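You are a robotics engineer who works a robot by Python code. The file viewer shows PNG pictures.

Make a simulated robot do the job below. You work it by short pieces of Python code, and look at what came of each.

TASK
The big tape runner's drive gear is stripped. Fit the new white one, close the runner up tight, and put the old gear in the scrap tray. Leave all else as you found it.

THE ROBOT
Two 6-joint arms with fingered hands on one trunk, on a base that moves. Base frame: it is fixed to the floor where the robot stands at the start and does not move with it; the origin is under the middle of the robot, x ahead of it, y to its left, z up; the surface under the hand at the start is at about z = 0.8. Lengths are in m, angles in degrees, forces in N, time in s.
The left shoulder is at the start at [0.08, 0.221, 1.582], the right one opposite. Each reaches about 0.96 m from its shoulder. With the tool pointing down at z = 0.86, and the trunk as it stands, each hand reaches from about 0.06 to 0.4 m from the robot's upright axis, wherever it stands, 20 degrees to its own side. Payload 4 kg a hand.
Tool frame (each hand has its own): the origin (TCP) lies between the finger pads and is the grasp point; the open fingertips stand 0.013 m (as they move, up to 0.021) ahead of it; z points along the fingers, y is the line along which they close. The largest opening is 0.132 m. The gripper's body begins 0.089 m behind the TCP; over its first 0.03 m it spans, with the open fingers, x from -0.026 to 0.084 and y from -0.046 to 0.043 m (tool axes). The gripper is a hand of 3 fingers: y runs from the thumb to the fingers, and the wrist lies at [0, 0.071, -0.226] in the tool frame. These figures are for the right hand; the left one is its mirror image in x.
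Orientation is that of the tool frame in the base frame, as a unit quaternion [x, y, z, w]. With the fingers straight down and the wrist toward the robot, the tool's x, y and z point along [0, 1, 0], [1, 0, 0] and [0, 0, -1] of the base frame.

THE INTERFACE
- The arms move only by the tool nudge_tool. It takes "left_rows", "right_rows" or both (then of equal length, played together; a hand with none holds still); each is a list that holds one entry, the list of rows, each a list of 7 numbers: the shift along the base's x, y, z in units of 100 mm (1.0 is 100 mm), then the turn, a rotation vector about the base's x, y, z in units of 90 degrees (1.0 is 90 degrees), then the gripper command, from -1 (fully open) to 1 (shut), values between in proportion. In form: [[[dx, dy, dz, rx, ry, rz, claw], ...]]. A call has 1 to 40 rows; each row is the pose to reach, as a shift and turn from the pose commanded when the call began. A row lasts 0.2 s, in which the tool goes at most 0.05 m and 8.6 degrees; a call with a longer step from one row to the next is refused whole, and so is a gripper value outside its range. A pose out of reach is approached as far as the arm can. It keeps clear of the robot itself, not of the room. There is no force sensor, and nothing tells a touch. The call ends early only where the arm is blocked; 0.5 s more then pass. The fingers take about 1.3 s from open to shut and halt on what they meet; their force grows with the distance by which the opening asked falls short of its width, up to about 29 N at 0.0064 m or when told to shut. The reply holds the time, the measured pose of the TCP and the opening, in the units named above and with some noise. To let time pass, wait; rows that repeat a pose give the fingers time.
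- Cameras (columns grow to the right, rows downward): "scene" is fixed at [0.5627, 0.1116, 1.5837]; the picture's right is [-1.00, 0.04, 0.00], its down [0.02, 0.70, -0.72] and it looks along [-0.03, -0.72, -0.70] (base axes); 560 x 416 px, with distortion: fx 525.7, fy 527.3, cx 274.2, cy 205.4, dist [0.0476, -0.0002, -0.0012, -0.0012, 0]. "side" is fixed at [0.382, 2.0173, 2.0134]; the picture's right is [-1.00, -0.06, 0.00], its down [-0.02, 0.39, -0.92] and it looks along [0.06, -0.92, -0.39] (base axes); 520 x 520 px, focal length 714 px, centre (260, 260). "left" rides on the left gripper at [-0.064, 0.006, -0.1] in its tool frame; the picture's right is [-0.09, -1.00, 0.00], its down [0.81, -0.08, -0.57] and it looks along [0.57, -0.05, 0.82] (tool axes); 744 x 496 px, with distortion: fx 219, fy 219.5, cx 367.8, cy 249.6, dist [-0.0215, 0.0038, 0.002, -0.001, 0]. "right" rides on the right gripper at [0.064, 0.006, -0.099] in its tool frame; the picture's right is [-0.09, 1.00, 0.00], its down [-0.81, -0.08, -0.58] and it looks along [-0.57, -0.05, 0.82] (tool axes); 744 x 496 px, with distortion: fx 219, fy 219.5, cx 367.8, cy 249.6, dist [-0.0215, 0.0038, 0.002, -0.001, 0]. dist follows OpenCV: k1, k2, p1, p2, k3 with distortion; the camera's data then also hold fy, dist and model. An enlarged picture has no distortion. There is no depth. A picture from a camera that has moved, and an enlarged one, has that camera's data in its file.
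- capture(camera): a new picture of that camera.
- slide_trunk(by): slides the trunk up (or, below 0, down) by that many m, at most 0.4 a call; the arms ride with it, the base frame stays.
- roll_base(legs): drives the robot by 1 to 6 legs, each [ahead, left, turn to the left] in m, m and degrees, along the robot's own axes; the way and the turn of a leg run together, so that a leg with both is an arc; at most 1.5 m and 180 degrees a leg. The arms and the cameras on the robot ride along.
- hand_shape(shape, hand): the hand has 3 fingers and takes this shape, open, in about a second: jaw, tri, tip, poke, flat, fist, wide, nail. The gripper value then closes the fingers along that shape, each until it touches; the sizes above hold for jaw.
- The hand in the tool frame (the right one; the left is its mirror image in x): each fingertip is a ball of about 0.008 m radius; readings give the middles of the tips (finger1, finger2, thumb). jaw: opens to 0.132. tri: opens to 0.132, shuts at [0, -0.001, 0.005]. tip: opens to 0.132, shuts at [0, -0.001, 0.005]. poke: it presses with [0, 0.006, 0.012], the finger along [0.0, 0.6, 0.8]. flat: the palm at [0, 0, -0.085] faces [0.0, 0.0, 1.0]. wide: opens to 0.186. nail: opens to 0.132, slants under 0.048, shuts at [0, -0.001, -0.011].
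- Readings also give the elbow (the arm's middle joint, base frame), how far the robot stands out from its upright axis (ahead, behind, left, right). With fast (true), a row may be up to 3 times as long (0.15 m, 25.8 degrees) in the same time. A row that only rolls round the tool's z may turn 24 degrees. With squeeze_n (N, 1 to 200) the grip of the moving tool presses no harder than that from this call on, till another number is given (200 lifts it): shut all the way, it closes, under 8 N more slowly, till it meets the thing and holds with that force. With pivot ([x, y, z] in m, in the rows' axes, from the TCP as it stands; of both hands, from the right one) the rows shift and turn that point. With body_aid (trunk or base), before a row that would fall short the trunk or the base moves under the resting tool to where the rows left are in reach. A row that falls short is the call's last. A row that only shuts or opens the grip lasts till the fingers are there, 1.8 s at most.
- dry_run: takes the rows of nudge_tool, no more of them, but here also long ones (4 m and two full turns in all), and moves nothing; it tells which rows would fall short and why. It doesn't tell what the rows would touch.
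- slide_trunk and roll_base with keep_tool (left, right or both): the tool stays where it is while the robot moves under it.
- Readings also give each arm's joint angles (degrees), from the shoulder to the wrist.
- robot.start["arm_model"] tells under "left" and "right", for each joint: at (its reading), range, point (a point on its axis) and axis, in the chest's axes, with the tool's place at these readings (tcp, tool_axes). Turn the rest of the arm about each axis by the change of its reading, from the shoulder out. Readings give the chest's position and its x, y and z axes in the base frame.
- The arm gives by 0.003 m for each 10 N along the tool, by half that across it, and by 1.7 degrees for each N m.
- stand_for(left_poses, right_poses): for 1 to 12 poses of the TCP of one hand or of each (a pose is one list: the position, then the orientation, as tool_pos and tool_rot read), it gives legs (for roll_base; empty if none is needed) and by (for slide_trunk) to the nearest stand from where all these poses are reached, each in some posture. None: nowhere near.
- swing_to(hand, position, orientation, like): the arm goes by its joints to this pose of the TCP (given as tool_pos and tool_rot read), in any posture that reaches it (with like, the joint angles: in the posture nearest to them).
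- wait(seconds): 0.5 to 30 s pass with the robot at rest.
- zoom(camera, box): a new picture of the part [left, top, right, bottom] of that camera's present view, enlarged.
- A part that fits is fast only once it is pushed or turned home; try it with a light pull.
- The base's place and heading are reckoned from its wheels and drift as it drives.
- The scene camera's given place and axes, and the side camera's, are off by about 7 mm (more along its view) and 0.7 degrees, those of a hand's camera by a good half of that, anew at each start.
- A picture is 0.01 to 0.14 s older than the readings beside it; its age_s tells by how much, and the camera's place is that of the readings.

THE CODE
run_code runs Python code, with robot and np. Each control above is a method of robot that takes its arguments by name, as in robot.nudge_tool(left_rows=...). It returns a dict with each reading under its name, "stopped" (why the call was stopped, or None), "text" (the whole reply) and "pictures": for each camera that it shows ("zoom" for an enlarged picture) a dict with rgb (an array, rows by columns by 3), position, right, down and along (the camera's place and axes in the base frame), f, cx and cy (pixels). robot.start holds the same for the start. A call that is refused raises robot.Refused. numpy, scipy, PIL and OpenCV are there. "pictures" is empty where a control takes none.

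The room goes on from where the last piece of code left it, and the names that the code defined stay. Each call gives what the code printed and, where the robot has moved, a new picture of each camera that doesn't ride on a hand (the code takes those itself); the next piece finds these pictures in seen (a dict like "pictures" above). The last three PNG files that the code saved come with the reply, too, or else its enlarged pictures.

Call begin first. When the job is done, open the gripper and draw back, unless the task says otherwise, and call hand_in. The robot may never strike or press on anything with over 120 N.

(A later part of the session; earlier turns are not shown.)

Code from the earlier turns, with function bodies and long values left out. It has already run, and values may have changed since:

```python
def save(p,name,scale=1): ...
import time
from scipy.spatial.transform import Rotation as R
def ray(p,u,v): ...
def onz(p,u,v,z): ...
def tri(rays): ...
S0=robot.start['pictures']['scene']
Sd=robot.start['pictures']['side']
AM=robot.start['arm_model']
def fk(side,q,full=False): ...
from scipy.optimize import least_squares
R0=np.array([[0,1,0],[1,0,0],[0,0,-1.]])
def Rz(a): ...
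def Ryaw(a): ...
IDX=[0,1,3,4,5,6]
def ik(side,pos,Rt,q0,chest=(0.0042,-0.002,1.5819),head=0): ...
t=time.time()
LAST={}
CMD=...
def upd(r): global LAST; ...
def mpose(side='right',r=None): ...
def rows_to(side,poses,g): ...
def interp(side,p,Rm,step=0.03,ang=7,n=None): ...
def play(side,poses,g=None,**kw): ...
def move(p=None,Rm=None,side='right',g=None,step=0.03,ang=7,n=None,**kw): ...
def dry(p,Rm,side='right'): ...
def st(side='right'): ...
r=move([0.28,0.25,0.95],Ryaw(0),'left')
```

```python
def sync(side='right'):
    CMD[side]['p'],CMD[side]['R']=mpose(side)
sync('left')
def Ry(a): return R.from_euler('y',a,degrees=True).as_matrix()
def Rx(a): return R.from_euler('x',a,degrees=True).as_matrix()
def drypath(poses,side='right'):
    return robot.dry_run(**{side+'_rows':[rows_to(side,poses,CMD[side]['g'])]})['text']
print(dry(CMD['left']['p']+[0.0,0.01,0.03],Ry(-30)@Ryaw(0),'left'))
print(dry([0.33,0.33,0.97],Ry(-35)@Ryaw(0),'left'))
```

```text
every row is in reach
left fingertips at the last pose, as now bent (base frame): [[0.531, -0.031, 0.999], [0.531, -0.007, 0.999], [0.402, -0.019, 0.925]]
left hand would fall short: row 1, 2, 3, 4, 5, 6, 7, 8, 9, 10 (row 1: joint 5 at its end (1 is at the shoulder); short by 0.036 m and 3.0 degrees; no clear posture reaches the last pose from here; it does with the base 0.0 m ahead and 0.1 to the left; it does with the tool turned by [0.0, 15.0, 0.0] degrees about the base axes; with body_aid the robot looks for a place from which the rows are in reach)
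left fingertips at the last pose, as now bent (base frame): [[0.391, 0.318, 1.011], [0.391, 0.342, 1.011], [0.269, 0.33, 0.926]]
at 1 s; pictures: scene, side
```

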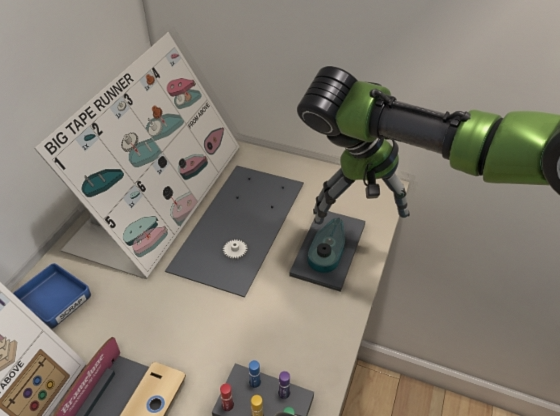

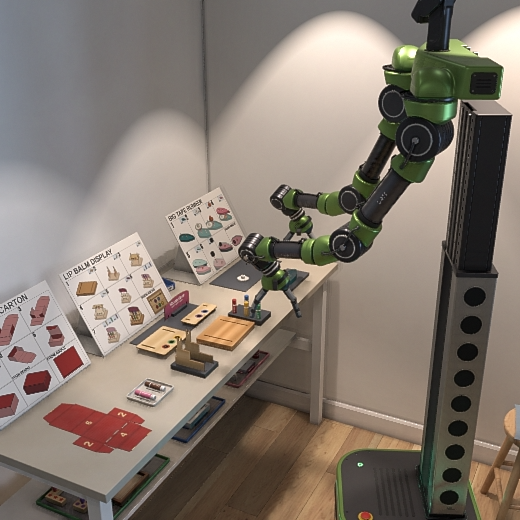

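```python
def chest():
    return np.array(LAST['chest position']),np.array(LAST['chest axes']).T
def fkw(side,q):
    c,Rc=chest();p,Rt=fk(side,q);return c+Rc@p,R.from_matrix(Rc@Rt).as_matrix()
def jpath(side,q1,q0=None,step=0.035,ang=7):
    q0=np.array(LAST[side+'_joint angles'] if q0 is None else q0);q1=np.array(q1,float)
    for n in range(1,200):
        ps=[fkw(side,q0+(q1-q0)*k/n) for k in range(n+1)]
        if max(np.linalg.norm(a[0]-b[0]) for a,b in zip(ps,ps[1:]))<step and max(np.degrees(R.from_matrix(a[1]@b[1].T).magnitude()) for a,b in zip(ps,ps[1:]))<ang: break
    return ps[1:]
def go(poses,side='right',g=None,**kw):
    if len(poses)<=40:
        t=drypath(poses,side)
        if not t.startswith('every row'): 
            print('DRY FAIL',t); raise RuntimeError('dry')
    return play(side,poses,g,**kw)
def move(p=None,Rm=None,side='right',g=None,step=0.03,ang=7,n=None,**kw):
    c=CMD[side]
    return go(interp(side,c['p'] if p is None else p,c['R'] if Rm is None else Rm,step,ang,n),side,g,**kw)
ps=jpath('left',[20,-15,0,105,0,-85,0])
for p,Rm in ps: print(p.round(3),Rm[:,2].round(2))
print(drypath(ps,'left'))
```

```text
[0.478 0.002 0.926] [ 0.06 -0.02 -1.  ]
[0.49  0.032 0.919] [ 0.12 -0.04 -0.99]
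[0.499 0.063 0.914] [ 0.19 -0.04 -0.98]
[0.505 0.094 0.91 ] [ 0.25 -0.04 -0.97]
[0.509 0.126 0.909] [ 0.31 -0.03 -0.95]
[0.51  0.158 0.909] [ 0.37 -0.02 -0.93]
[0.509 0.189 0.911] [ 0.43  0.   -0.9 ]
[0.504 0.22  0.915] [ 0.48  0.03 -0.88]
[0.497 0.25  0.921] [ 0.53  0.07 -0.85]
[0.488 0.279 0.928] [ 0.57  0.11 -0.81]
[0.476 0.306 0.938] [ 0.61  0.15 -0.78]
[0.462 0.332 0.949] [ 0.64  0.19 -0.74]
[0.446 0.356 0.961] [ 0.67  0.24 -0.71]
every row is in reach
left fingertips at the last pose, as now bent (base frame): [[0.501, 0.364, 1.012], [0.493, 0.386, 1.012], [0.397, 0.339, 0.907]]
at 1 s; pictures: scene, side
```

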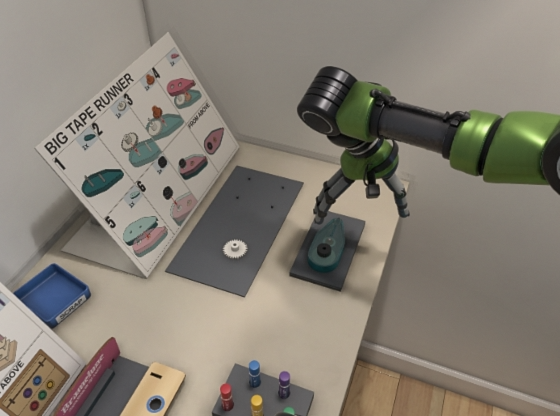

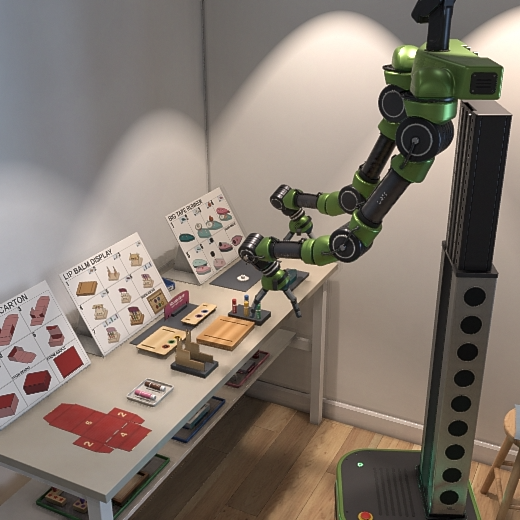

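```python
r=go(jpath('left',[40,-20,0,105,0,-85,0]),'left'); st('left'); st('right')
def settle(t=0.5):
    return upd(robot.wait(seconds=t))
# noise check
a=np.array([upd(robot.wait(seconds=0.5))['right_tool_pos'] for i in range(8)]); print(a.mean(0),a.std(0)); print(CMD['right']['p'])
print(LAST['text'])
```

```text
left meas [0.3331 0.4399 0.93  ] err mm [-2.9  2.3  0.7] rot err [ 0.07  0.03 -0.12] w 0.132 q [41.2, -20.2, 0.0, 105.1, 0.1, -85.0, -1.4] chest [0.0019, -0.0011, 1.5806] t 5.6
right meas [ 0.3923 -0.5286  0.9355] err mm [0.9 0.7 0.3] rot err [0. 0. 0.] w 0.1321 q [38.9, 18.3, 0.0, 65.4, -26.3, -114.5, -43.3] chest [0.0019, -0.0011, 1.5806] t 5.6
[ 0.3925   -0.5285    0.935425] [0.00000000e+00 1.11022302e-16 4.33012702e-05]
[ 0.3914 -0.5293  0.9352]
clock: 9.6
left_tool_pos: [0.3332, 0.4399, 0.9299]
left_tool_rot: [0.398, 0.852, 0.308, 0.144]
left_grip_width: 0.132
left_shape: jaw
left_fingertips: [[-0.0121, 0.073, 0.005], [0.012, 0.0747, 0.0054], [-0.0006, -0.0745, 0.0037]]
left_joint angles: [41.2, -20.2, 0.0, 105.1, 0.1, -85.0, -1.4]
left_elbow: [0.0093, 0.1596, 1.2191]
right_tool_pos: [0.3925, -0.5285, 0.9355]
right_tool_rot: [0.707, 0.707, 0.0, -0.001]
right_grip_width: 0.1321
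right_shape: jaw
right_fingertips: [[0.0118, 0.074, 0.0058], [-0.0116, 0.0749, 0.0051], [0.0006, -0.0748, 0.0038]]
right_joint angles: [38.9, 18.3, 0.0, 65.4, -26.3, -114.5, -43.3]
right_elbow: [0.1967, -0.3144, 1.239]
trunk travel left (down, up): [-0.834, 0.006]
robot x, y, heading: [-0.0007, -0.0011, 0.0]
stands out: [0.53, 0.29, 0.499, 0.585]
chest position: [0.002, -0.001, 1.5806]
chest axes: [[1.0, 0.0, -0.0014], [0.0, 1.0, 0.0007], [0.0014, -0.0007, 1.0]]
at 10 s; pictures: scene, side
```

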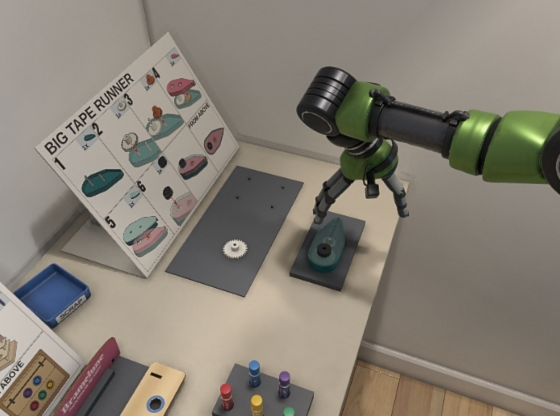

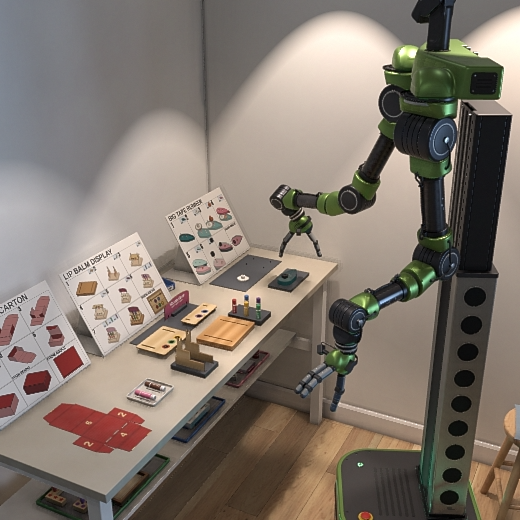

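```python
for cz in [1.46,1.42,1.38]:
  print('chest',cz)
  for n,p in [('nut',[0.45,-0.52,0.83]),('nutup',[0.45,-0.52,0.92]),('gear',[0.61,-0.558,0.815]),('gearup',[0.61,-0.558,0.9]),('mat2',[0.56,-0.66,0.815]),('tab',[0.55,-0.40,0.815]),('tab2',[0.68,-0.40,0.815]),('tab3',[0.38,-0.70,0.815])]:
    out=[]
    for a in [-90,-115,-150,-180,-205]:
        q,e=ik('right',p,Ryaw(a),[45,10,0,85,30,-80,100],chest=(0.002,-0.001,cz))
        out.append(f"{a}:{q[[1,3,5,6]].round(0)} e{e:.0f}")
    print(n,' '.join(out))
```

```text
chest 1.46
nut -90:[  24.   58. -111.   49.] e0 -115:[  20.   66. -100.   70.] e0 -150:[ 12.  76. -81.  99.] e0 -180:[  7.  83. -63. 128.] e0 -205:[  4.  86. -53. 159.] e0
nutup -90:[  19.   79. -115.   59.] e38 -115:[  19.   82. -112.   80.] e0 -150:[ 12.  91. -92. 108.] e0 -180:[  7.  98. -76. 135.] e0 -205:[  5. 101. -67. 163.] e0
gear -90:[ 51.  12. -80.  43.] e49 -115:[ 50.  12. -71.  60.] e33 -150:[ 49.  12. -53.  85.] e9 -180:[ 38.  32. -42. 124.] e0 -205:[ 34.  40. -35. 166.] e0
gearup -90:[ 57.  12. -92.  47.] e19 -115:[ 56.  12. -82.  66.] e3 -150:[ 38.  47. -73. 104.] e0 -180:[ 32.  58. -59. 136.] e0 -205:[ 29.  62. -52. 169.] e0
mat2 -90:[ 52.  12. -81.  35.] e67 -115:[ 51.  12. -73.  53.] e53 -150:[ 50.  12. -56.  76.] e30 -180:[ 49.  12. -39. 102.] e11 -205:[ 48.  14. -26. 138.] e0
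tab -90:[ 27.  51. -98.  61.] e0 -115:[ 21.  61. -86.  82.] e0 -150:[ 14.  72. -66. 113.] e0 -180:[ 10.  77. -51. 148.] e0 -205:[  8.  78. -46. 172.] e27
tab2 -90:[ 50.  12. -75.  53.] e38 -115:[ 49.  12. -63.  71.] e21 -150:[ 43.  23. -48. 104.] e0 -180:[ 34.  39. -37. 149.] e0 -205:[ 35.  36. -32. 172.] e35
tab3 -90:[ 50.  12. -93.  25.] e23 -115:[ 49.  12. -86.  43.] e13 -150:[ 37.  34. -79.  74.] e0 -180:[ 27.  52. -65. 103.] e0 -205:[ 22.  59. -52. 130.] e0
chest 1.42
nut -90:[  23.   67. -115.   53.] e10 -115:[  19.   74. -106.   75.] e0 -150:[ 12.  84. -86. 103.] e0 -180:[  7.  90. -69. 131.] e0 -205:[  4.  93. -59. 161.] e0
nutup -90:[  17.   87. -115.   64.] e58 -115:[  19.   88. -115.   85.] e8 -150:[ 13.  97. -97. 112.] e0 -180:[  8. 103. -82. 138.] e0 -205:[  6. 106. -74. 164.] e0
gear -90:[ 54.  12. -86.  45.] e34 -115:[ 53.  12. -76.  63.] e18 -150:[ 43.  31. -64.  96.] e0 -180:[ 34.  48. -51. 131.] e0 -205:[ 31.  52. -44. 168.] e0
gearup -90:[ 60.  12. -97.  49.] e8 -115:[ 49.  34. -93.  75.] e0 -150:[ 37.  56. -79. 109.] e0 -180:[ 31.  66. -65. 140.] e0 -205:[ 29.  69. -59. 170.] e0
mat2 -90:[ 54.  12. -87.  37.] e52 -115:[ 54.  12. -78.  55.] e38 -150:[ 53.  12. -61.  80.] e14 -180:[ 43.  30. -50. 114.] e0 -205:[ 37.  41. -42. 151.] e0
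tab -90:[  25.   61. -105.   66.] e0 -115:[ 20.  70. -92.  87.] e0 -150:[ 13.  80. -72. 117.] e0 -180:[  9.  85. -58. 151.] e0 -205:[  8.  86. -53. 172.] e29
tab2 -90:[ 53.  12. -80.  56.] e23 -115:[ 52.  12. -69.  74.] e6 -150:[ 36.  43. -58. 114.] e0 -180:[ 31.  52. -46. 154.] e0 -205:[ 30.  52. -42. 172.] e40
tab3 -90:[ 53.  12. -99.  26.] e9 -115:[ 47.  23. -97.  48.] e0 -150:[ 33.  49. -87.  81.] e0 -180:[ 25.  62. -71. 108.] e0 -205:[ 21.  68. -58. 135.] e0
chest 1.38
nut -90:[  20.   76. -115.   58.] e33 -115:[  19.   81. -111.   79.] e0 -150:[ 12.  90. -91. 107.] e0 -180:[  7.  96. -75. 135.] e0 -205:[  5.  99. -66. 163.] e0
nutup -90:[  15.   95. -115.   68.] e77 -115:[  18.   95. -115.   90.] e26 -150:[  15.  101. -102.  116.] e0 -180:[ 10. 107. -88. 141.] e0 -205:[  8. 110. -80. 165.] e0
gear -90:[ 57.  12. -91.  47.] e21 -115:[ 56.  12. -81.  65.] e5 -150:[ 39.  46. -72. 103.] e0 -180:[ 32.  57. -58. 136.] e0 -205:[ 29.  61. -51. 169.] e0
gearup -90:[  58.   23. -106.   54.] e0 -115:[  47.   45. -100.   81.] e0 -150:[ 37.  62. -84. 113.] e0 -180:[ 32.  72. -71. 143.] e0 -205:[ 30.  75. -65. 171.] e0
mat2 -90:[ 57.  12. -92.  39.] e40 -115:[ 57.  12. -83.  58.] e25 -150:[ 54.  17. -68.  86.] e0 -180:[ 39.  45. -59. 122.] e0 -205:[ 35.  52. -50. 154.] e0
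tab -90:[  24.   69. -111.   70.] e0 -115:[ 19.  77. -97.  91.] e0 -150:[ 13.  86. -77. 121.] e0 -180:[  9.  91. -64. 153.] e0 -205:[  8.  92. -60. 172.] e32
tab2 -90:[ 56.  12. -85.  59.] e10 -115:[ 45.  33. -80.  84.] e0 -150:[ 34.  54. -65. 120.] e0 -180:[ 29.  61. -53. 156.] e0 -205:[ 29.  62. -50. 172.] e44
tab3 -90:[  48.   27. -111.   30.] e0 -115:[  41.   42. -107.   54.] e0 -150:[ 31.  58. -93.  86.] e0 -180:[ 24.  70. -77. 113.] e0 -205:[ 20.  76. -65. 138.] e0
at 10 s; pictures: none, as the robot has not moved
```

```python
def ikw(p,Rm,q0=None,side='right'):
    return ik(side,p,Rm,LAST[side+'_joint angles'] if q0 is None else q0,chest=LAST['chest position'],head=LAST['robot x, y, heading'][2])
q,e=ikw([0.43,-0.52,0.97],Ryaw(-150),[45,10,0,85,30,-80,100]); print(q.round(1),e)
ps=jpath('right',q)
for p,Rm in ps: print(p.round(3),Rm[:,2].round(2))
print(drypath(ps))
```

```text
[ 49.2   9.6   0.   82.8  39.3 -85.1 100. ] 3.8250598878766814e-13
[ 0.396 -0.533  0.935] [ 0.05 -0.04 -1.  ]
[ 0.403 -0.539  0.934] [ 0.09 -0.09 -0.99]
[ 0.408 -0.545  0.933] [ 0.12 -0.13 -0.98]
[ 0.414 -0.55   0.933] [ 0.15 -0.18 -0.97]
[ 0.418 -0.556  0.934] [ 0.17 -0.22 -0.96]
[ 0.422 -0.561  0.935] [ 0.19 -0.26 -0.95]
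[ 0.424 -0.565  0.936] [ 0.19 -0.29 -0.94]
[ 0.426 -0.57   0.937] [ 0.2  -0.33 -0.92]
[ 0.428 -0.573  0.939] [ 0.19 -0.36 -0.91]
[ 0.428 -0.576  0.94 ] [ 0.18 -0.39 -0.9 ]
[ 0.428 -0.579  0.942] [ 0.17 -0.41 -0.9 ]
[ 0.428 -0.58   0.943] [ 0.15 -0.42 -0.89]
[ 0.427 -0.581  0.945] [ 0.13 -0.43 -0.89]
[ 0.426 -0.581  0.946] [ 0.11 -0.43 -0.9 ]
[ 0.425 -0.58   0.947] [ 0.09 -0.43 -0.9 ]
[ 0.423 -0.578  0.948] [ 0.06 -0.41 -0.91]
[ 0.422 -0.575  0.95 ] [ 0.04 -0.39 -0.92]
[ 0.421 -0.571  0.951] [ 0.02 -0.37 -0.93]
[ 0.421 -0.566  0.952] [ 0.   -0.33 -0.94]
[ 0.421 -0.56   0.954] [-0.01 -0.29 -0.96]
[ 0.421 -0.553  0.956] [-0.02 -0.24 -0.97]
[ 0.422 -0.546  0.958] [-0.03 -0.19 -0.98]
[ 0.424 -0.537  0.961] [-0.02 -0.13 -0.99]
[ 0.426 -0.529  0.965] [-0.02 -0.07 -1.  ]
[ 0.429 -0.52   0.969] [-0.  0. -1.]
every row is in reach
right fingertips at the last pose, as now bent (base frame): [[0.37, -0.566, 0.966], [0.358, -0.545, 0.966], [0.493, -0.481, 0.967]]
at 10 s; pictures: scene, side
```

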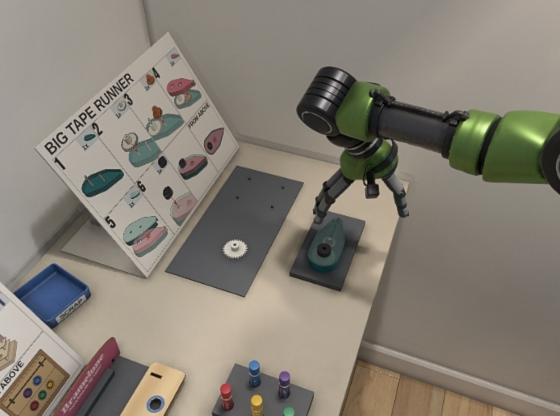

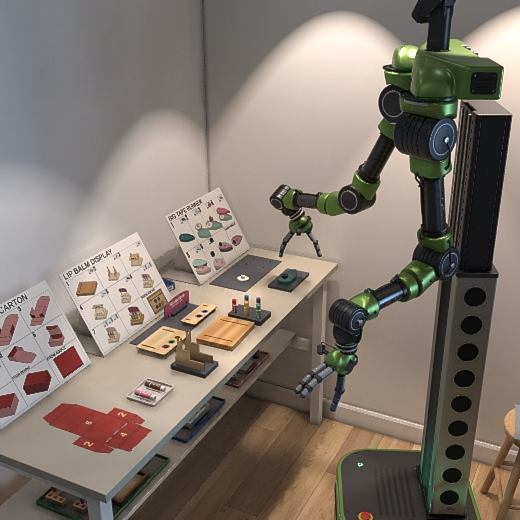

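```python
VIEWS={}
def proj(p,X):
    d=np.atleast_2d(X)-np.array(p['position']); x=d@np.array(p['right']);y=d@np.array(p['down']);z=d@np.array(p['along'])
    x=x/z;y=y/z
    if p.get('dist') is not None:
        k1,k2,p1,p2,k3=p['dist'];r2=x*x+y*y;c=1+k1*r2+k2*r2*r2+k3*r2**3
        x,y=x*c+2*p1*x*y+p2*(r2+2*x*x),y*c+p1*(r2+2*y*y)+2*p2*x*y
    return np.c_[p['f']*x+p['cx'],p.get('fy',p['f'])*y+p['cy']]
def cap(cam='right'):
    p=robot.capture(camera=cam)['pictures'][cam]; p['cam']=cam
    if cam in('left','right'): p['tool']=mpose(cam); p['cmd']=(CMD[cam]['p'].copy(),CMD[cam]['R'].copy()); p['tips']=np.array(LAST[cam+'_fingertips'])
    return p
def zm(cam,box):
    p=robot.zoom(camera=cam,box=[float(round(b)) for b in box])['pictures']['zoom']; p['cam']=cam
    if cam in('left','right'): p['tool']=mpose(cam); p['cmd']=(CMD[cam]['p'].copy(),CMD[cam]['R'].copy()); p['tips']=np.array(LAST[cam+'_fingertips'])
    return p
SIZE={'right':(744,496),'left':(744,496),'scene':(560,416),'side':(520,520)}
def zat(cam,X,half,full=None):
    # zoom about a world point, half = half height in m
    full=full or cap(cam); u,v=proj(full,X)[0]; W,H=SIZE[cam]
    dist=np.dot(np.array(X)-full['position'],full['along']); h=max(full['f']*half/dist,H/12.); h=min(h,H/2); w=h*W/H
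    u=np.clip(u,w,W-w);v=np.clip(v,h,H-h)
    return zm(cam,[u-w,v-h,u+w,v+h])
settle()
RUN=np.array([0.44,-0.545,0.84])
VIEWS['v0']=[cap(),zat('right',RUN,0.09)]
r=go(ps); settle(); st()
VIEWS['v1']=[cap(),zat('right',RUN,0.09)]
save(VIEWS['v1'][0],'a.png',1.4); save(VIEWS['v1'][1],'b.png',1.4)
r=upd(robot.slide_trunk(by=-0.15,keep_tool='right')); print(r['text']); st()
```

```text
right meas [ 0.4283 -0.5171  0.9707] err mm [-0.8  2.5  1.7] rot err [-0.08  0.08  0.16] w 0.1321 q [49.1, 8.9, 0.0, 84.2, 39.2, -85.6, 100.2] chest [0.0023, -0.0013, 1.5801] t 16.9
clock: 19.8
left_tool_pos: [0.3334, 0.4385, 0.7821]
left_tool_rot: [0.399, 0.851, 0.309, 0.145]
left_grip_width: 0.132
left_shape: jaw
left_fingertips: [[-0.0121, 0.073, 0.005], [0.012, 0.0747, 0.0054], [-0.0006, -0.0745, 0.0037]]
left_joint angles: [41.3, -20.3, 0.0, 105.2, 0.1, -85.0, -1.5]
left_elbow: [0.0074, 0.1553, 1.0694]
right_tool_pos: [0.4292, -0.5174, 0.9716]
right_tool_rot: [0.867, -0.499, -0.001, 0.001]
right_grip_width: 0.1321
right_shape: jaw
right_fingertips: [[0.0118, 0.074, 0.0058], [-0.0116, 0.0749, 0.0051], [0.0006, -0.0748, 0.0038]]
right_joint angles: [49.1, 12.4, 0.0, 105.2, 40.6, -104.5, 116.0]
right_elbow: [0.1572, -0.3095, 1.0744]
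trunk travel left (down, up): [-0.684, 0.156]
robot x, y, heading: [-0.0007, -0.0011, 0.0]
stands out: [0.508, 0.29, 0.5, 0.617]
chest position: [0.0022, -0.001, 1.4325]
chest axes: [[1.0, 0.0, -0.0012], [0.0, 1.0, 0.0007], [0.0012, -0.0007, 1.0]]
right meas [ 0.4292 -0.5174  0.9716] err mm [0.1 2.2 2.6] rot err [-0.08  0.08  0.16] w 0.1321 q [49.1, 12.4, 0.0, 105.2, 40.6, -104.5, 116.0] chest [0.0022, -0.001, 1.4325] t 19.8
at 20 s; pictures: scene, side, a.png, b.png
```

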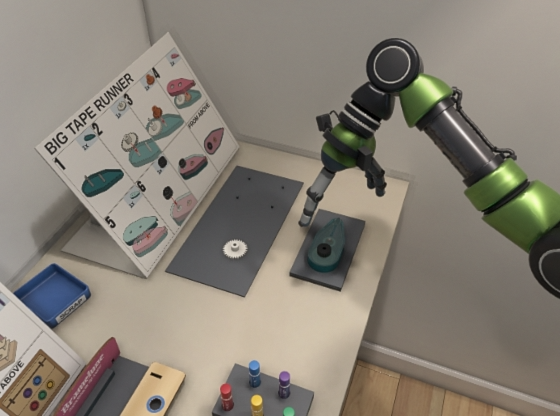

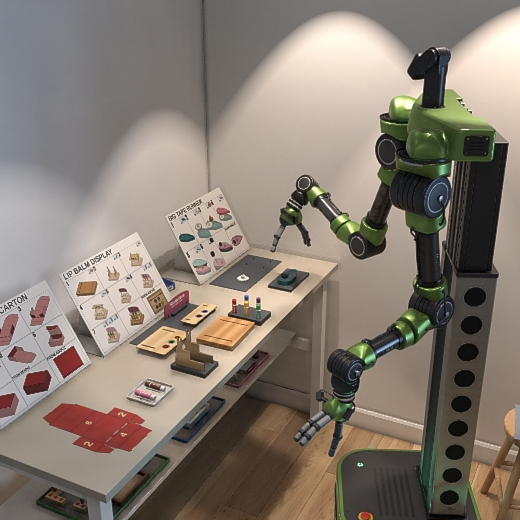

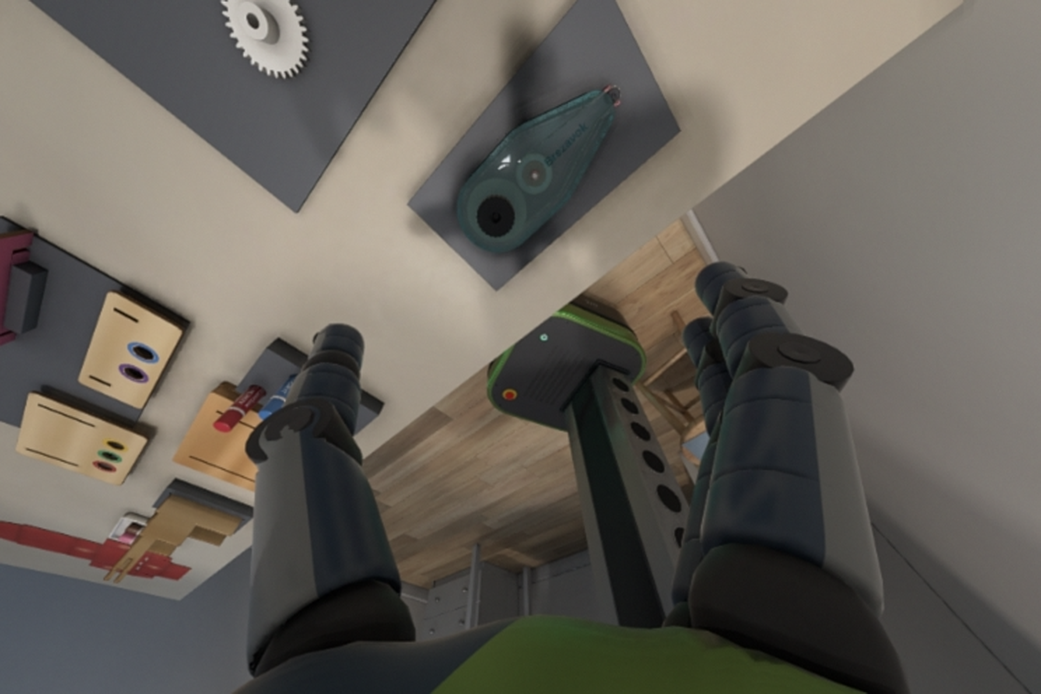

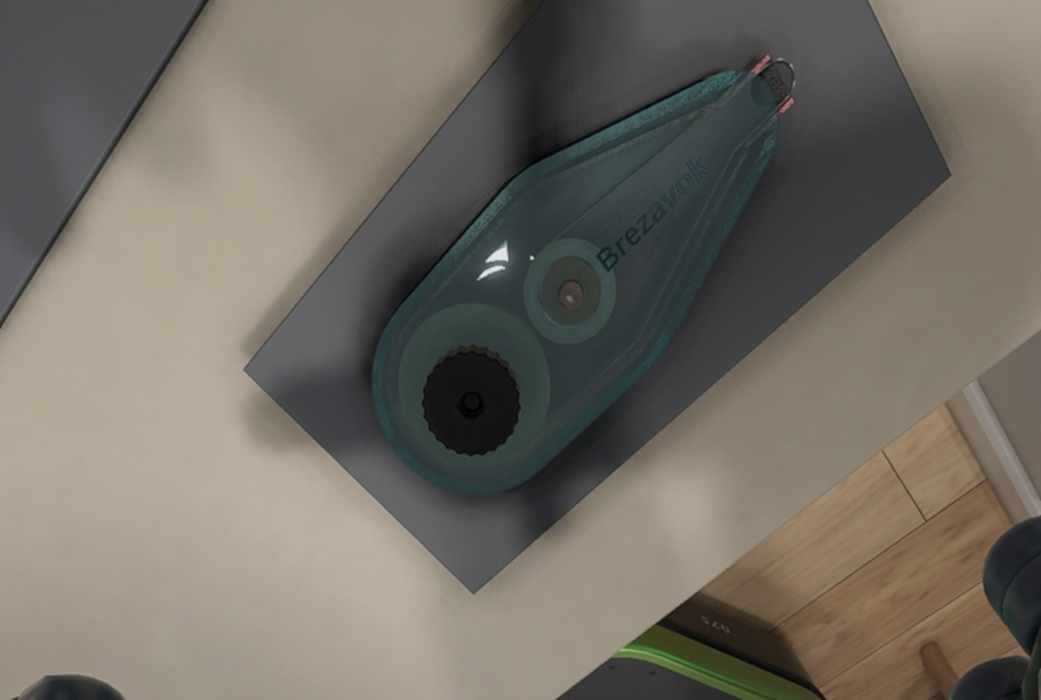

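```python
NUT=np.array([0.45,-0.52,0.852])
def view(tag,p,yaw,X=RUN,half=0.085):
    move(p,Ryaw(yaw)); settle(); st()
    f=cap(); VIEWS[tag]=[f,zat('right',X,half,f)]
view('v2',[0.44,-0.53,0.90],-205)
view('v3',[0.47,-0.47,0.93],-200)
view('v4',[0.42,-0.57,0.91],-180)
view('v5',[0.46,-0.53,0.90],-110)
view('v6',[0.49,-0.56,0.90],-135)
for k,n in zip(['v2','v3','v4'],'abc'): save(VIEWS[k][1],n+'.png',1.5)
```

```text
right meas [ 0.4394 -0.5279  0.9032] err mm [-0.6  2.1  3.2] rot err [0.1  0.06 0.09] w 0.1321 q [43.3, 4.2, 0.0, 103.6, 12.4, -69.7, 161.4] chest [0.0021, -0.0008, 1.4326] t 22.4
right meas [ 0.4684 -0.4656  0.9302] err mm [-1.6  4.4  0.2] rot err [-0.13  0.19  0.05] w 0.1321 q [34.4, 3.4, 0.0, 109.2, 9.4, -73.8, 166.2] chest [0.0021, -0.0006, 1.4326] t 24.8
right meas [ 0.4194 -0.5714  0.9118] err mm [-0.6 -1.4  1.8] rot err [ 0.08  0.24 -0.16] w 0.1321 q [52.4, 10.2, 0.0, 97.7, 30.7, -82.2, 130.5] chest [0.002, -0.0011, 1.4326] t 26.8
right meas [ 0.4599 -0.5283  0.9021] err mm [-0.1  1.7  2.1] rot err [-0.21  0.15 -0.85] w 0.1321 q [46.5, 21.3, 0.0, 80.3, 39.5, -115.2, 77.4] chest [0.0024, -0.0012, 1.4326] t 29.9
right meas [ 0.4908 -0.5601  0.9006] err mm [ 0.8 -0.1  0.6] rot err [-0.17  0.19 -1.05] w 0.1321 q [47.1, 23.6, 0.0, 76.7, 40.3, -98.5, 95.8] chest [0.0026, -0.0013, 1.4326] t 31.6
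at 32 s; pictures: scene, side, a.png, b.png, c.png
```

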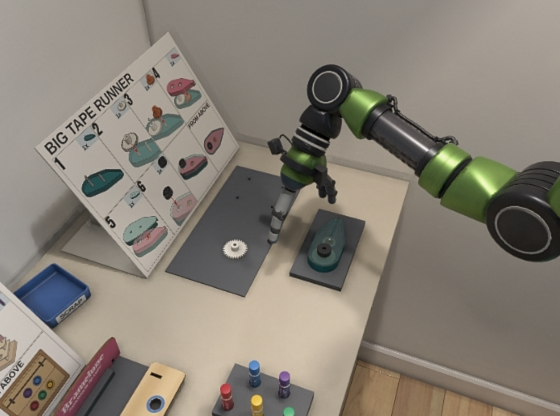

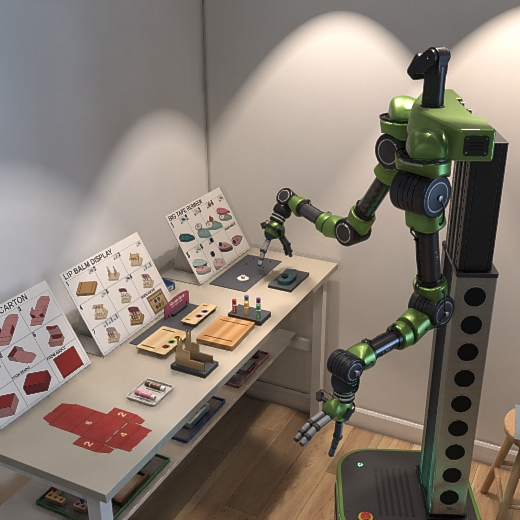

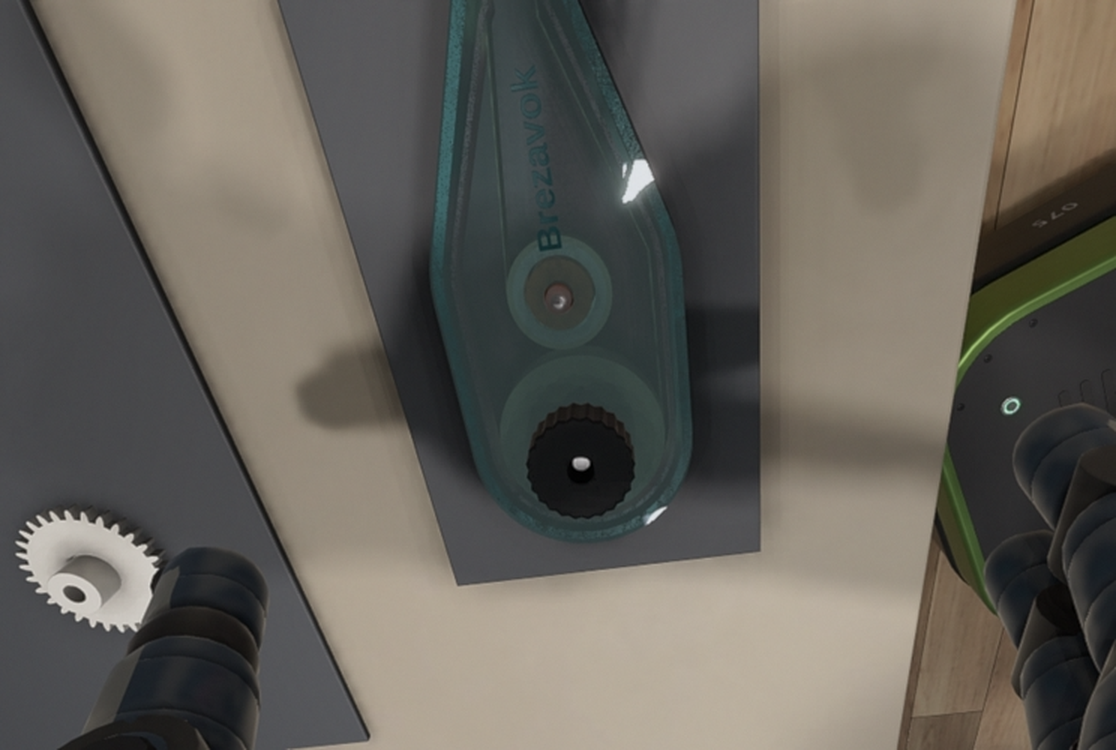

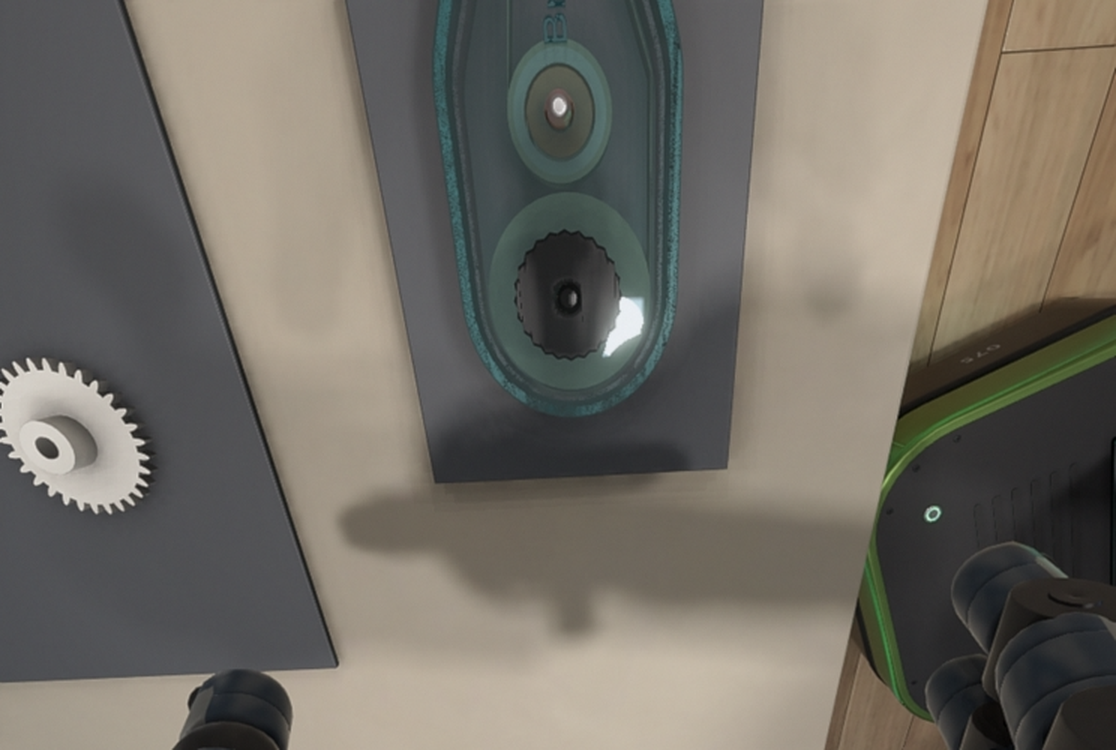

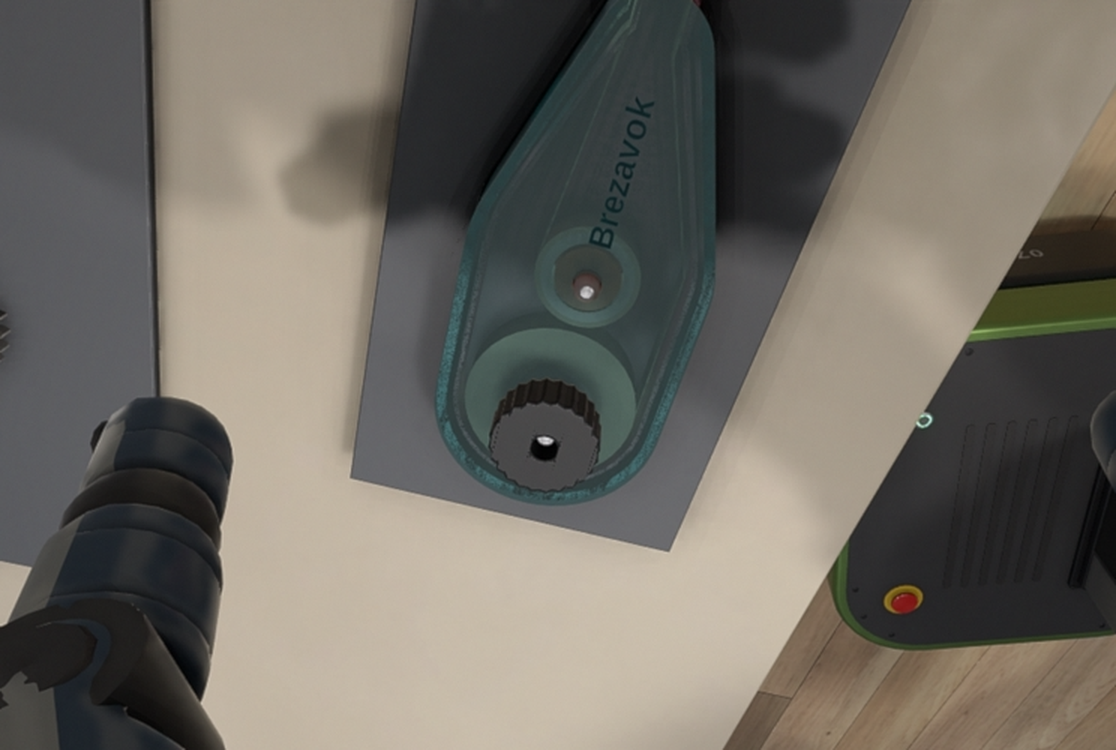

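```python
for k,n in zip(['v0','v5','v6'],'abc'): save(VIEWS[k][1],n+'.png',1.5)
for k in VIEWS:
    f=VIEWS[k][0]; tp,tR=f['tool']
    print(k, (tR.T@(f['position']-tp)).round(4), (tR.T@f['right']).round(4),(tR.T@f['along']).round(4), (tR.T@(VIEWS[k][1]['position']-tp)).round(4))
```

```text
v0 [ 0.065   0.0053 -0.0981] [-9.300e-02  9.957e-01  8.000e-04] [-0.572  -0.054   0.8186] [ 0.065   0.0053 -0.0981]
v1 [ 0.0659  0.0069 -0.0983] [-9.130e-02  9.959e-01 -3.000e-04] [-0.5734 -0.0523  0.8176] [ 0.0659  0.0069 -0.0983]
v2 [ 0.0636  0.0083 -0.0987] [-9.320e-02  9.957e-01 -2.000e-04] [-0.5725 -0.0534  0.8181] [ 0.0636  0.0083 -0.0987]
v3 [ 0.064   0.0055 -0.0985] [-9.670e-02  9.953e-01  1.000e-04] [-0.5714 -0.0555  0.8189] [ 0.064   0.0055 -0.0985]
v4 [ 0.0645  0.0058 -0.097 ] [-9.230e-02  9.957e-01 -4.000e-04] [-0.5717 -0.0527  0.8188] [ 0.0645  0.0058 -0.097 ]
v5 [ 0.0652  0.0068 -0.0965] [-9.320e-02  9.956e-01 -7.000e-04] [-0.5739 -0.0532  0.8172] [ 0.0652  0.0068 -0.0965]
v6 [ 0.0646  0.0054 -0.0973] [-0.0933  0.9956 -0.0019] [-0.5717 -0.052   0.8187] [ 0.0646  0.0054 -0.0973]
at 32 s; pictures: a.png, b.png, c.png
```

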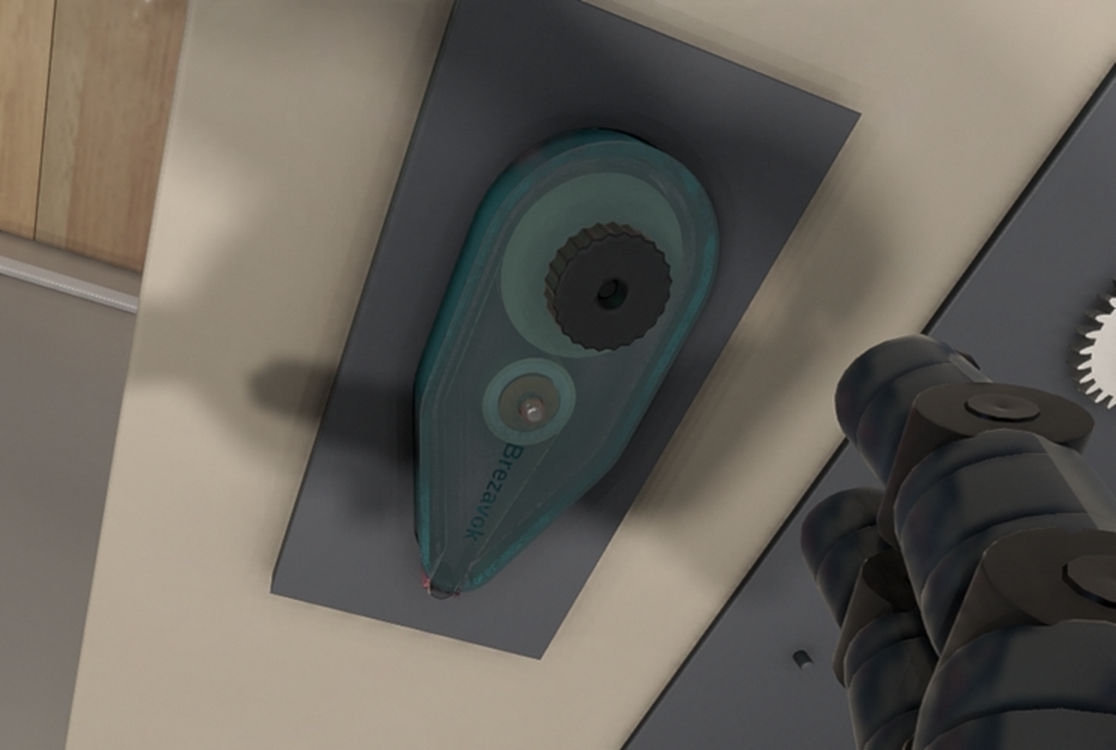

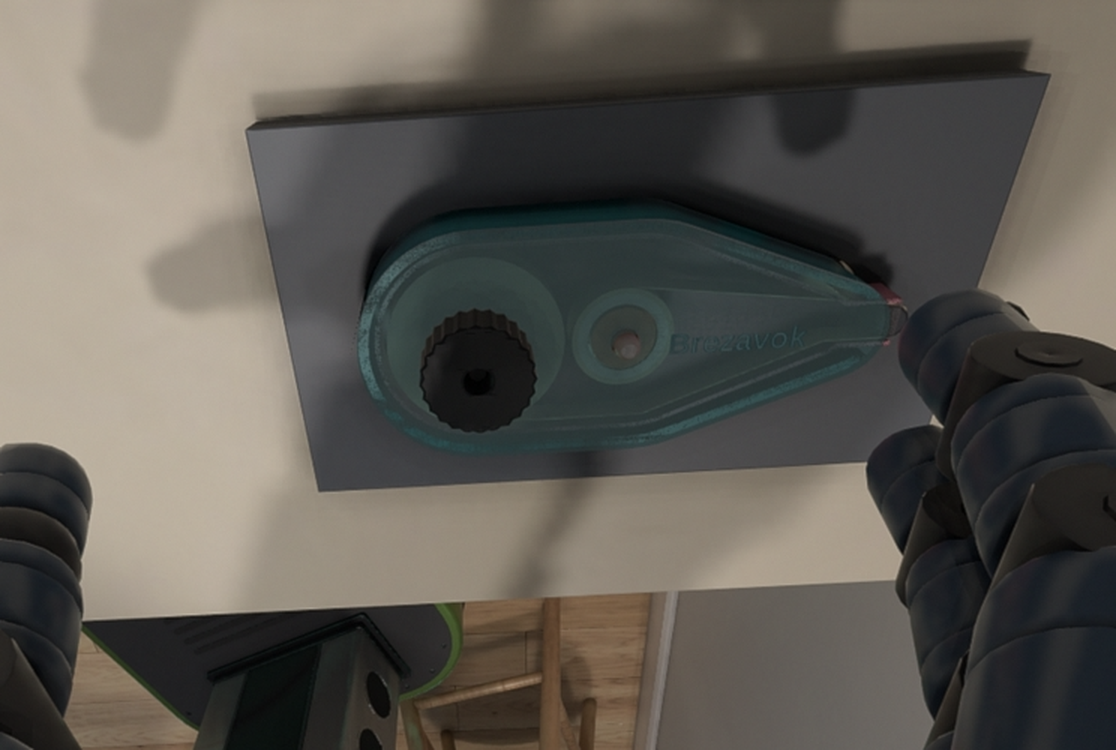

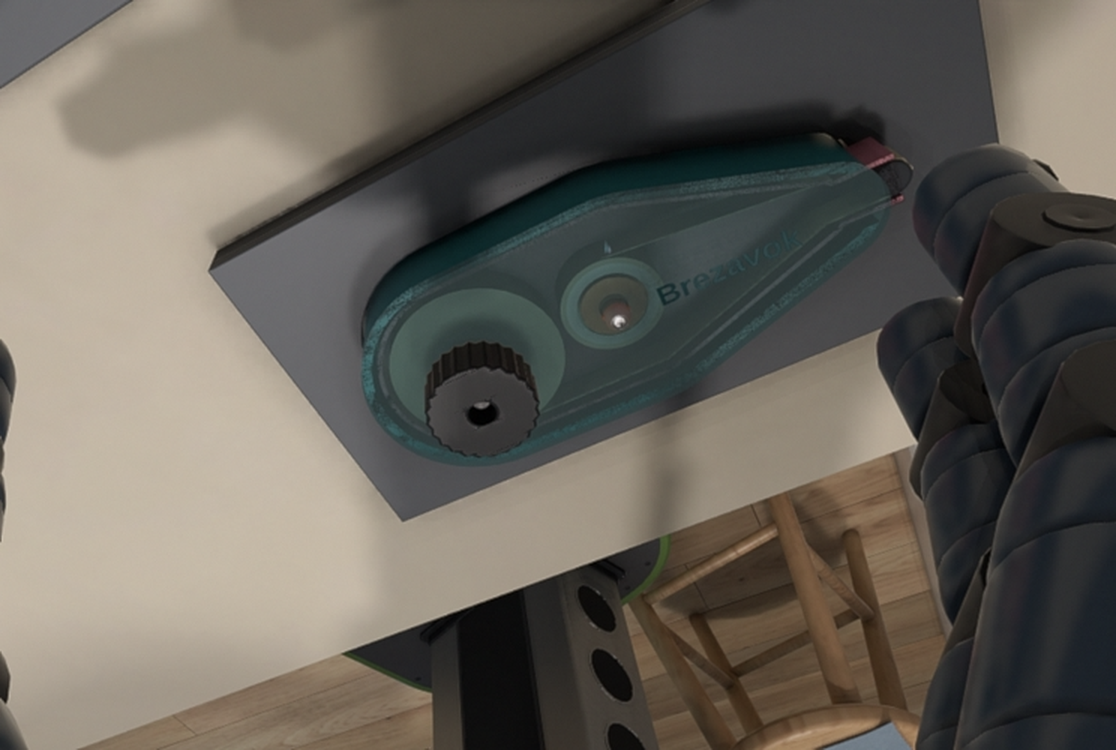

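```python
PK={'v0':(1.5,dict(B=(861,113),D=(271,593),C=(541,659),nut=(612,294),p2=(533,412))),
'v1':(1.4,dict(B=(244,370),A=(474,594),D=(951,175),nut=(472,404),p2=(570,297))),
'v2':(1.5,dict(B=(457,585),A=(761,550),nut=(581,469),p2=(559,301),gear=(74,595),mat=(369,739))),
'v3':(1.5,dict(B=(435,483),A=(727,468),nut=(568,298),p2=(559,105),gear=(46,447),mat=(338,665))),
'v4':(1.5,dict(B=(351,478),A=(670,551),nut=(544,448),p2=(586,292))),
'v5':(1.5,dict(B=(246,129),A=(318,491),C=(1050,73),nut=(479,382),p2=(627,348))),
'v6':(1.5,dict(B=(209,270),A=(403,521),nut=(483,412),p2=(619,322)))}
def us(uv,s): return (np.array(uv,float)+0.5)/s-0.5
def camRT(p):
    M=np.c_[p['right'],p['down'],p['along']]; return np.array(p['position'],float),R.from_matrix(M).as_matrix()
names=['A','B','C','D','nut','p2','gear','mat']
X0=np.array([[.425,-.459,.815],[.512,-.4955,.815],[.44,-.65,.815],[.36,-.62,.815],[.45,-.52,.852],[.435,-.548,.849],[.61,-.558,.82],[.597,-.452,.803]])
T_nom=(np.array([0.0647,0.0063,-0.0978]),R.from_matrix(np.c_[[-0.093,0.9957,0],np.cross([-0.572,-0.053,0.8185],[-0.093,0.9957,0]),[-0.572,-0.053,0.8185]]).as_matrix())
def basepose(p,src):
    if src=='cam': return camRT(p)
    tp,tR=p[src]; return tp+tR@T_nom[0],tR@T_nom[1]
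def ba(src,free=False):
    ks=list(PK)
    def f(x,show=False):
        X=x[6:6+3*len(names)].reshape(-1,3); res=[]
        for i,k in enumerate(ks):
            p=VIEWS[k][1]; o,Rc=basepose(p,src); o=o+Rc@x[:3]; Rc=Rc@R.from_rotvec(x[3:6]).as_matrix()
            if free:
                dd=x[6+3*len(names)+6*i:][:6]; o=o+dd[:3]; Rc=R.from_rotvec(dd[3:]).as_matrix()@Rc; res+=list(dd[:3]/0.0007*0.7)+list(dd[3:]/0.002*0.7)
                if show: print(k,(dd[:3]*1000).round(2),np.degrees(dd[3:]).round(2))
            for n,uv in PK[k][1].items():
                d=Rc.T@(X[names.index(n)]-o); e=np.array([p['f']*d[0]/d[2]+p['cx'],p['f']*d[1]/d[2]+p['cy']])-us(uv,PK[k][0]); res+=list(e)
        return np.r_[res,x[:3]/0.004*0.7,x[3:6]/0.007*0.7]
    s=least_squares(f,np.r_[np.zeros(6),X0.ravel(),np.zeros(6*len(ks) if free else 0)],x_scale=0.001)
    print(src,free,'rms',np.sqrt(np.mean(s.fun**2)).round(2),'dt',(s.x[:3]*1000).round(2),'dr',np.degrees(s.x[3:6]).round(2)); f(s.x,True)
    return s
for src in['cam','tool','cmd']: s=ba(src)
s=ba('cam',True); print(dict(zip(names,s.x[6:30].reshape(-1,3).round(4).tolist())))
s=ba('tool',True)
s=ba('cmd',True)
```

```text
cam False rms 0.99 dt [-3.33  0.29 -0.9 ] dr [-0.58 -0.04  0.36]
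tool False rms 1.25 dt [-1.48  2.17  1.7 ] dr [ 0.1  -0.45  0.12]
cmd False rms 1.41 dt [0.54 3.78 2.84] dr [ 0.28 -0.98  1.07]
cam True rms 0.31 dt [-3.61  1.3   0.89] dr [-0.14  0.08  0.23]
v0 [ 0.12 -0.24  0.34] [-0.04 -0.03  0.01]
v1 [0.19 0.3  0.45] [ 0.02 -0.03 -0.07]
v2 [ 0.16 -0.54 -0.73] [-0.08  0.03  0.02]
v3 [-0.49 -0.04 -0.43] [0.03 0.06 0.03]
v4 [-0.17  0.45  0.31] [ 0.05  0.01 -0.04]
v5 [0.15 0.2  0.01] [-0.   -0.   -0.01]
v6 [ 0.03 -0.14  0.05] [ 0.03 -0.03  0.06]
{'A': [0.4224, -0.4598, 0.8092], 'B': [0.5149, -0.4991, 0.8097], 'C': [0.4451, -0.6649, 0.8103], 'D': [0.3529, -0.6263, 0.8104], 'nut': [0.4493, -0.5258, 0.8435], 'p2': [0.435, -0.5592, 0.8309], 'gear': [0.6157, -0.5625, 0.8208], 'mat': [0.5957, -0.4543, 0.8033]}
tool True rms 0.32 dt [-3.46  1.77  1.29] dr [-0.11  0.08  0.18]
v0 [-0.39 -0.19  0.55] [-0.05  0.01 -0.01]
v1 [ 0.23 -0.6   0.5 ] [-0.06 -0.04 -0.03]
v2 [-0.62  0.73 -0.1 ] [0.04 0.06 0.05]
v3 [ 0.13 -0.46 -0.18] [-0.   -0.01 -0.04]
v4 [0.4  0.59 0.02] [ 0.03 -0.02 -0.04]
v5 [ 0.08 -0.36 -0.7 ] [-0.04 -0.01  0.02]
v6 [ 0.17  0.29 -0.1 ] [ 0.04 -0.04  0.04]
cmd True rms 0.47 dt [-2.54  2.02  1.37] dr [-0.35  0.01  0.77]
v0 [-0.07 -0.53 -0.52] [0.02 0.03 0.03]
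v1 [0.48 0.17 0.21] [ 0.02 -0.08  0.1 ]
v2 [-0.51  0.91  1.21] [ 0.11 -0.02  0.11]
v3 [-0.54  0.08 -1.12] [0.02 0.08 0.06]
v4 [ 0.43 -0.85  0.1 ] [-0.01 -0.06 -0.05]
v5 [-0.28  0.29  0.48] [-0.08  0.07 -0.17]
v6 [ 0.48 -0.08 -0.35] [-0.03 -0.04 -0.13]
at 32 s; pictures: none, as the robot has not moved
```

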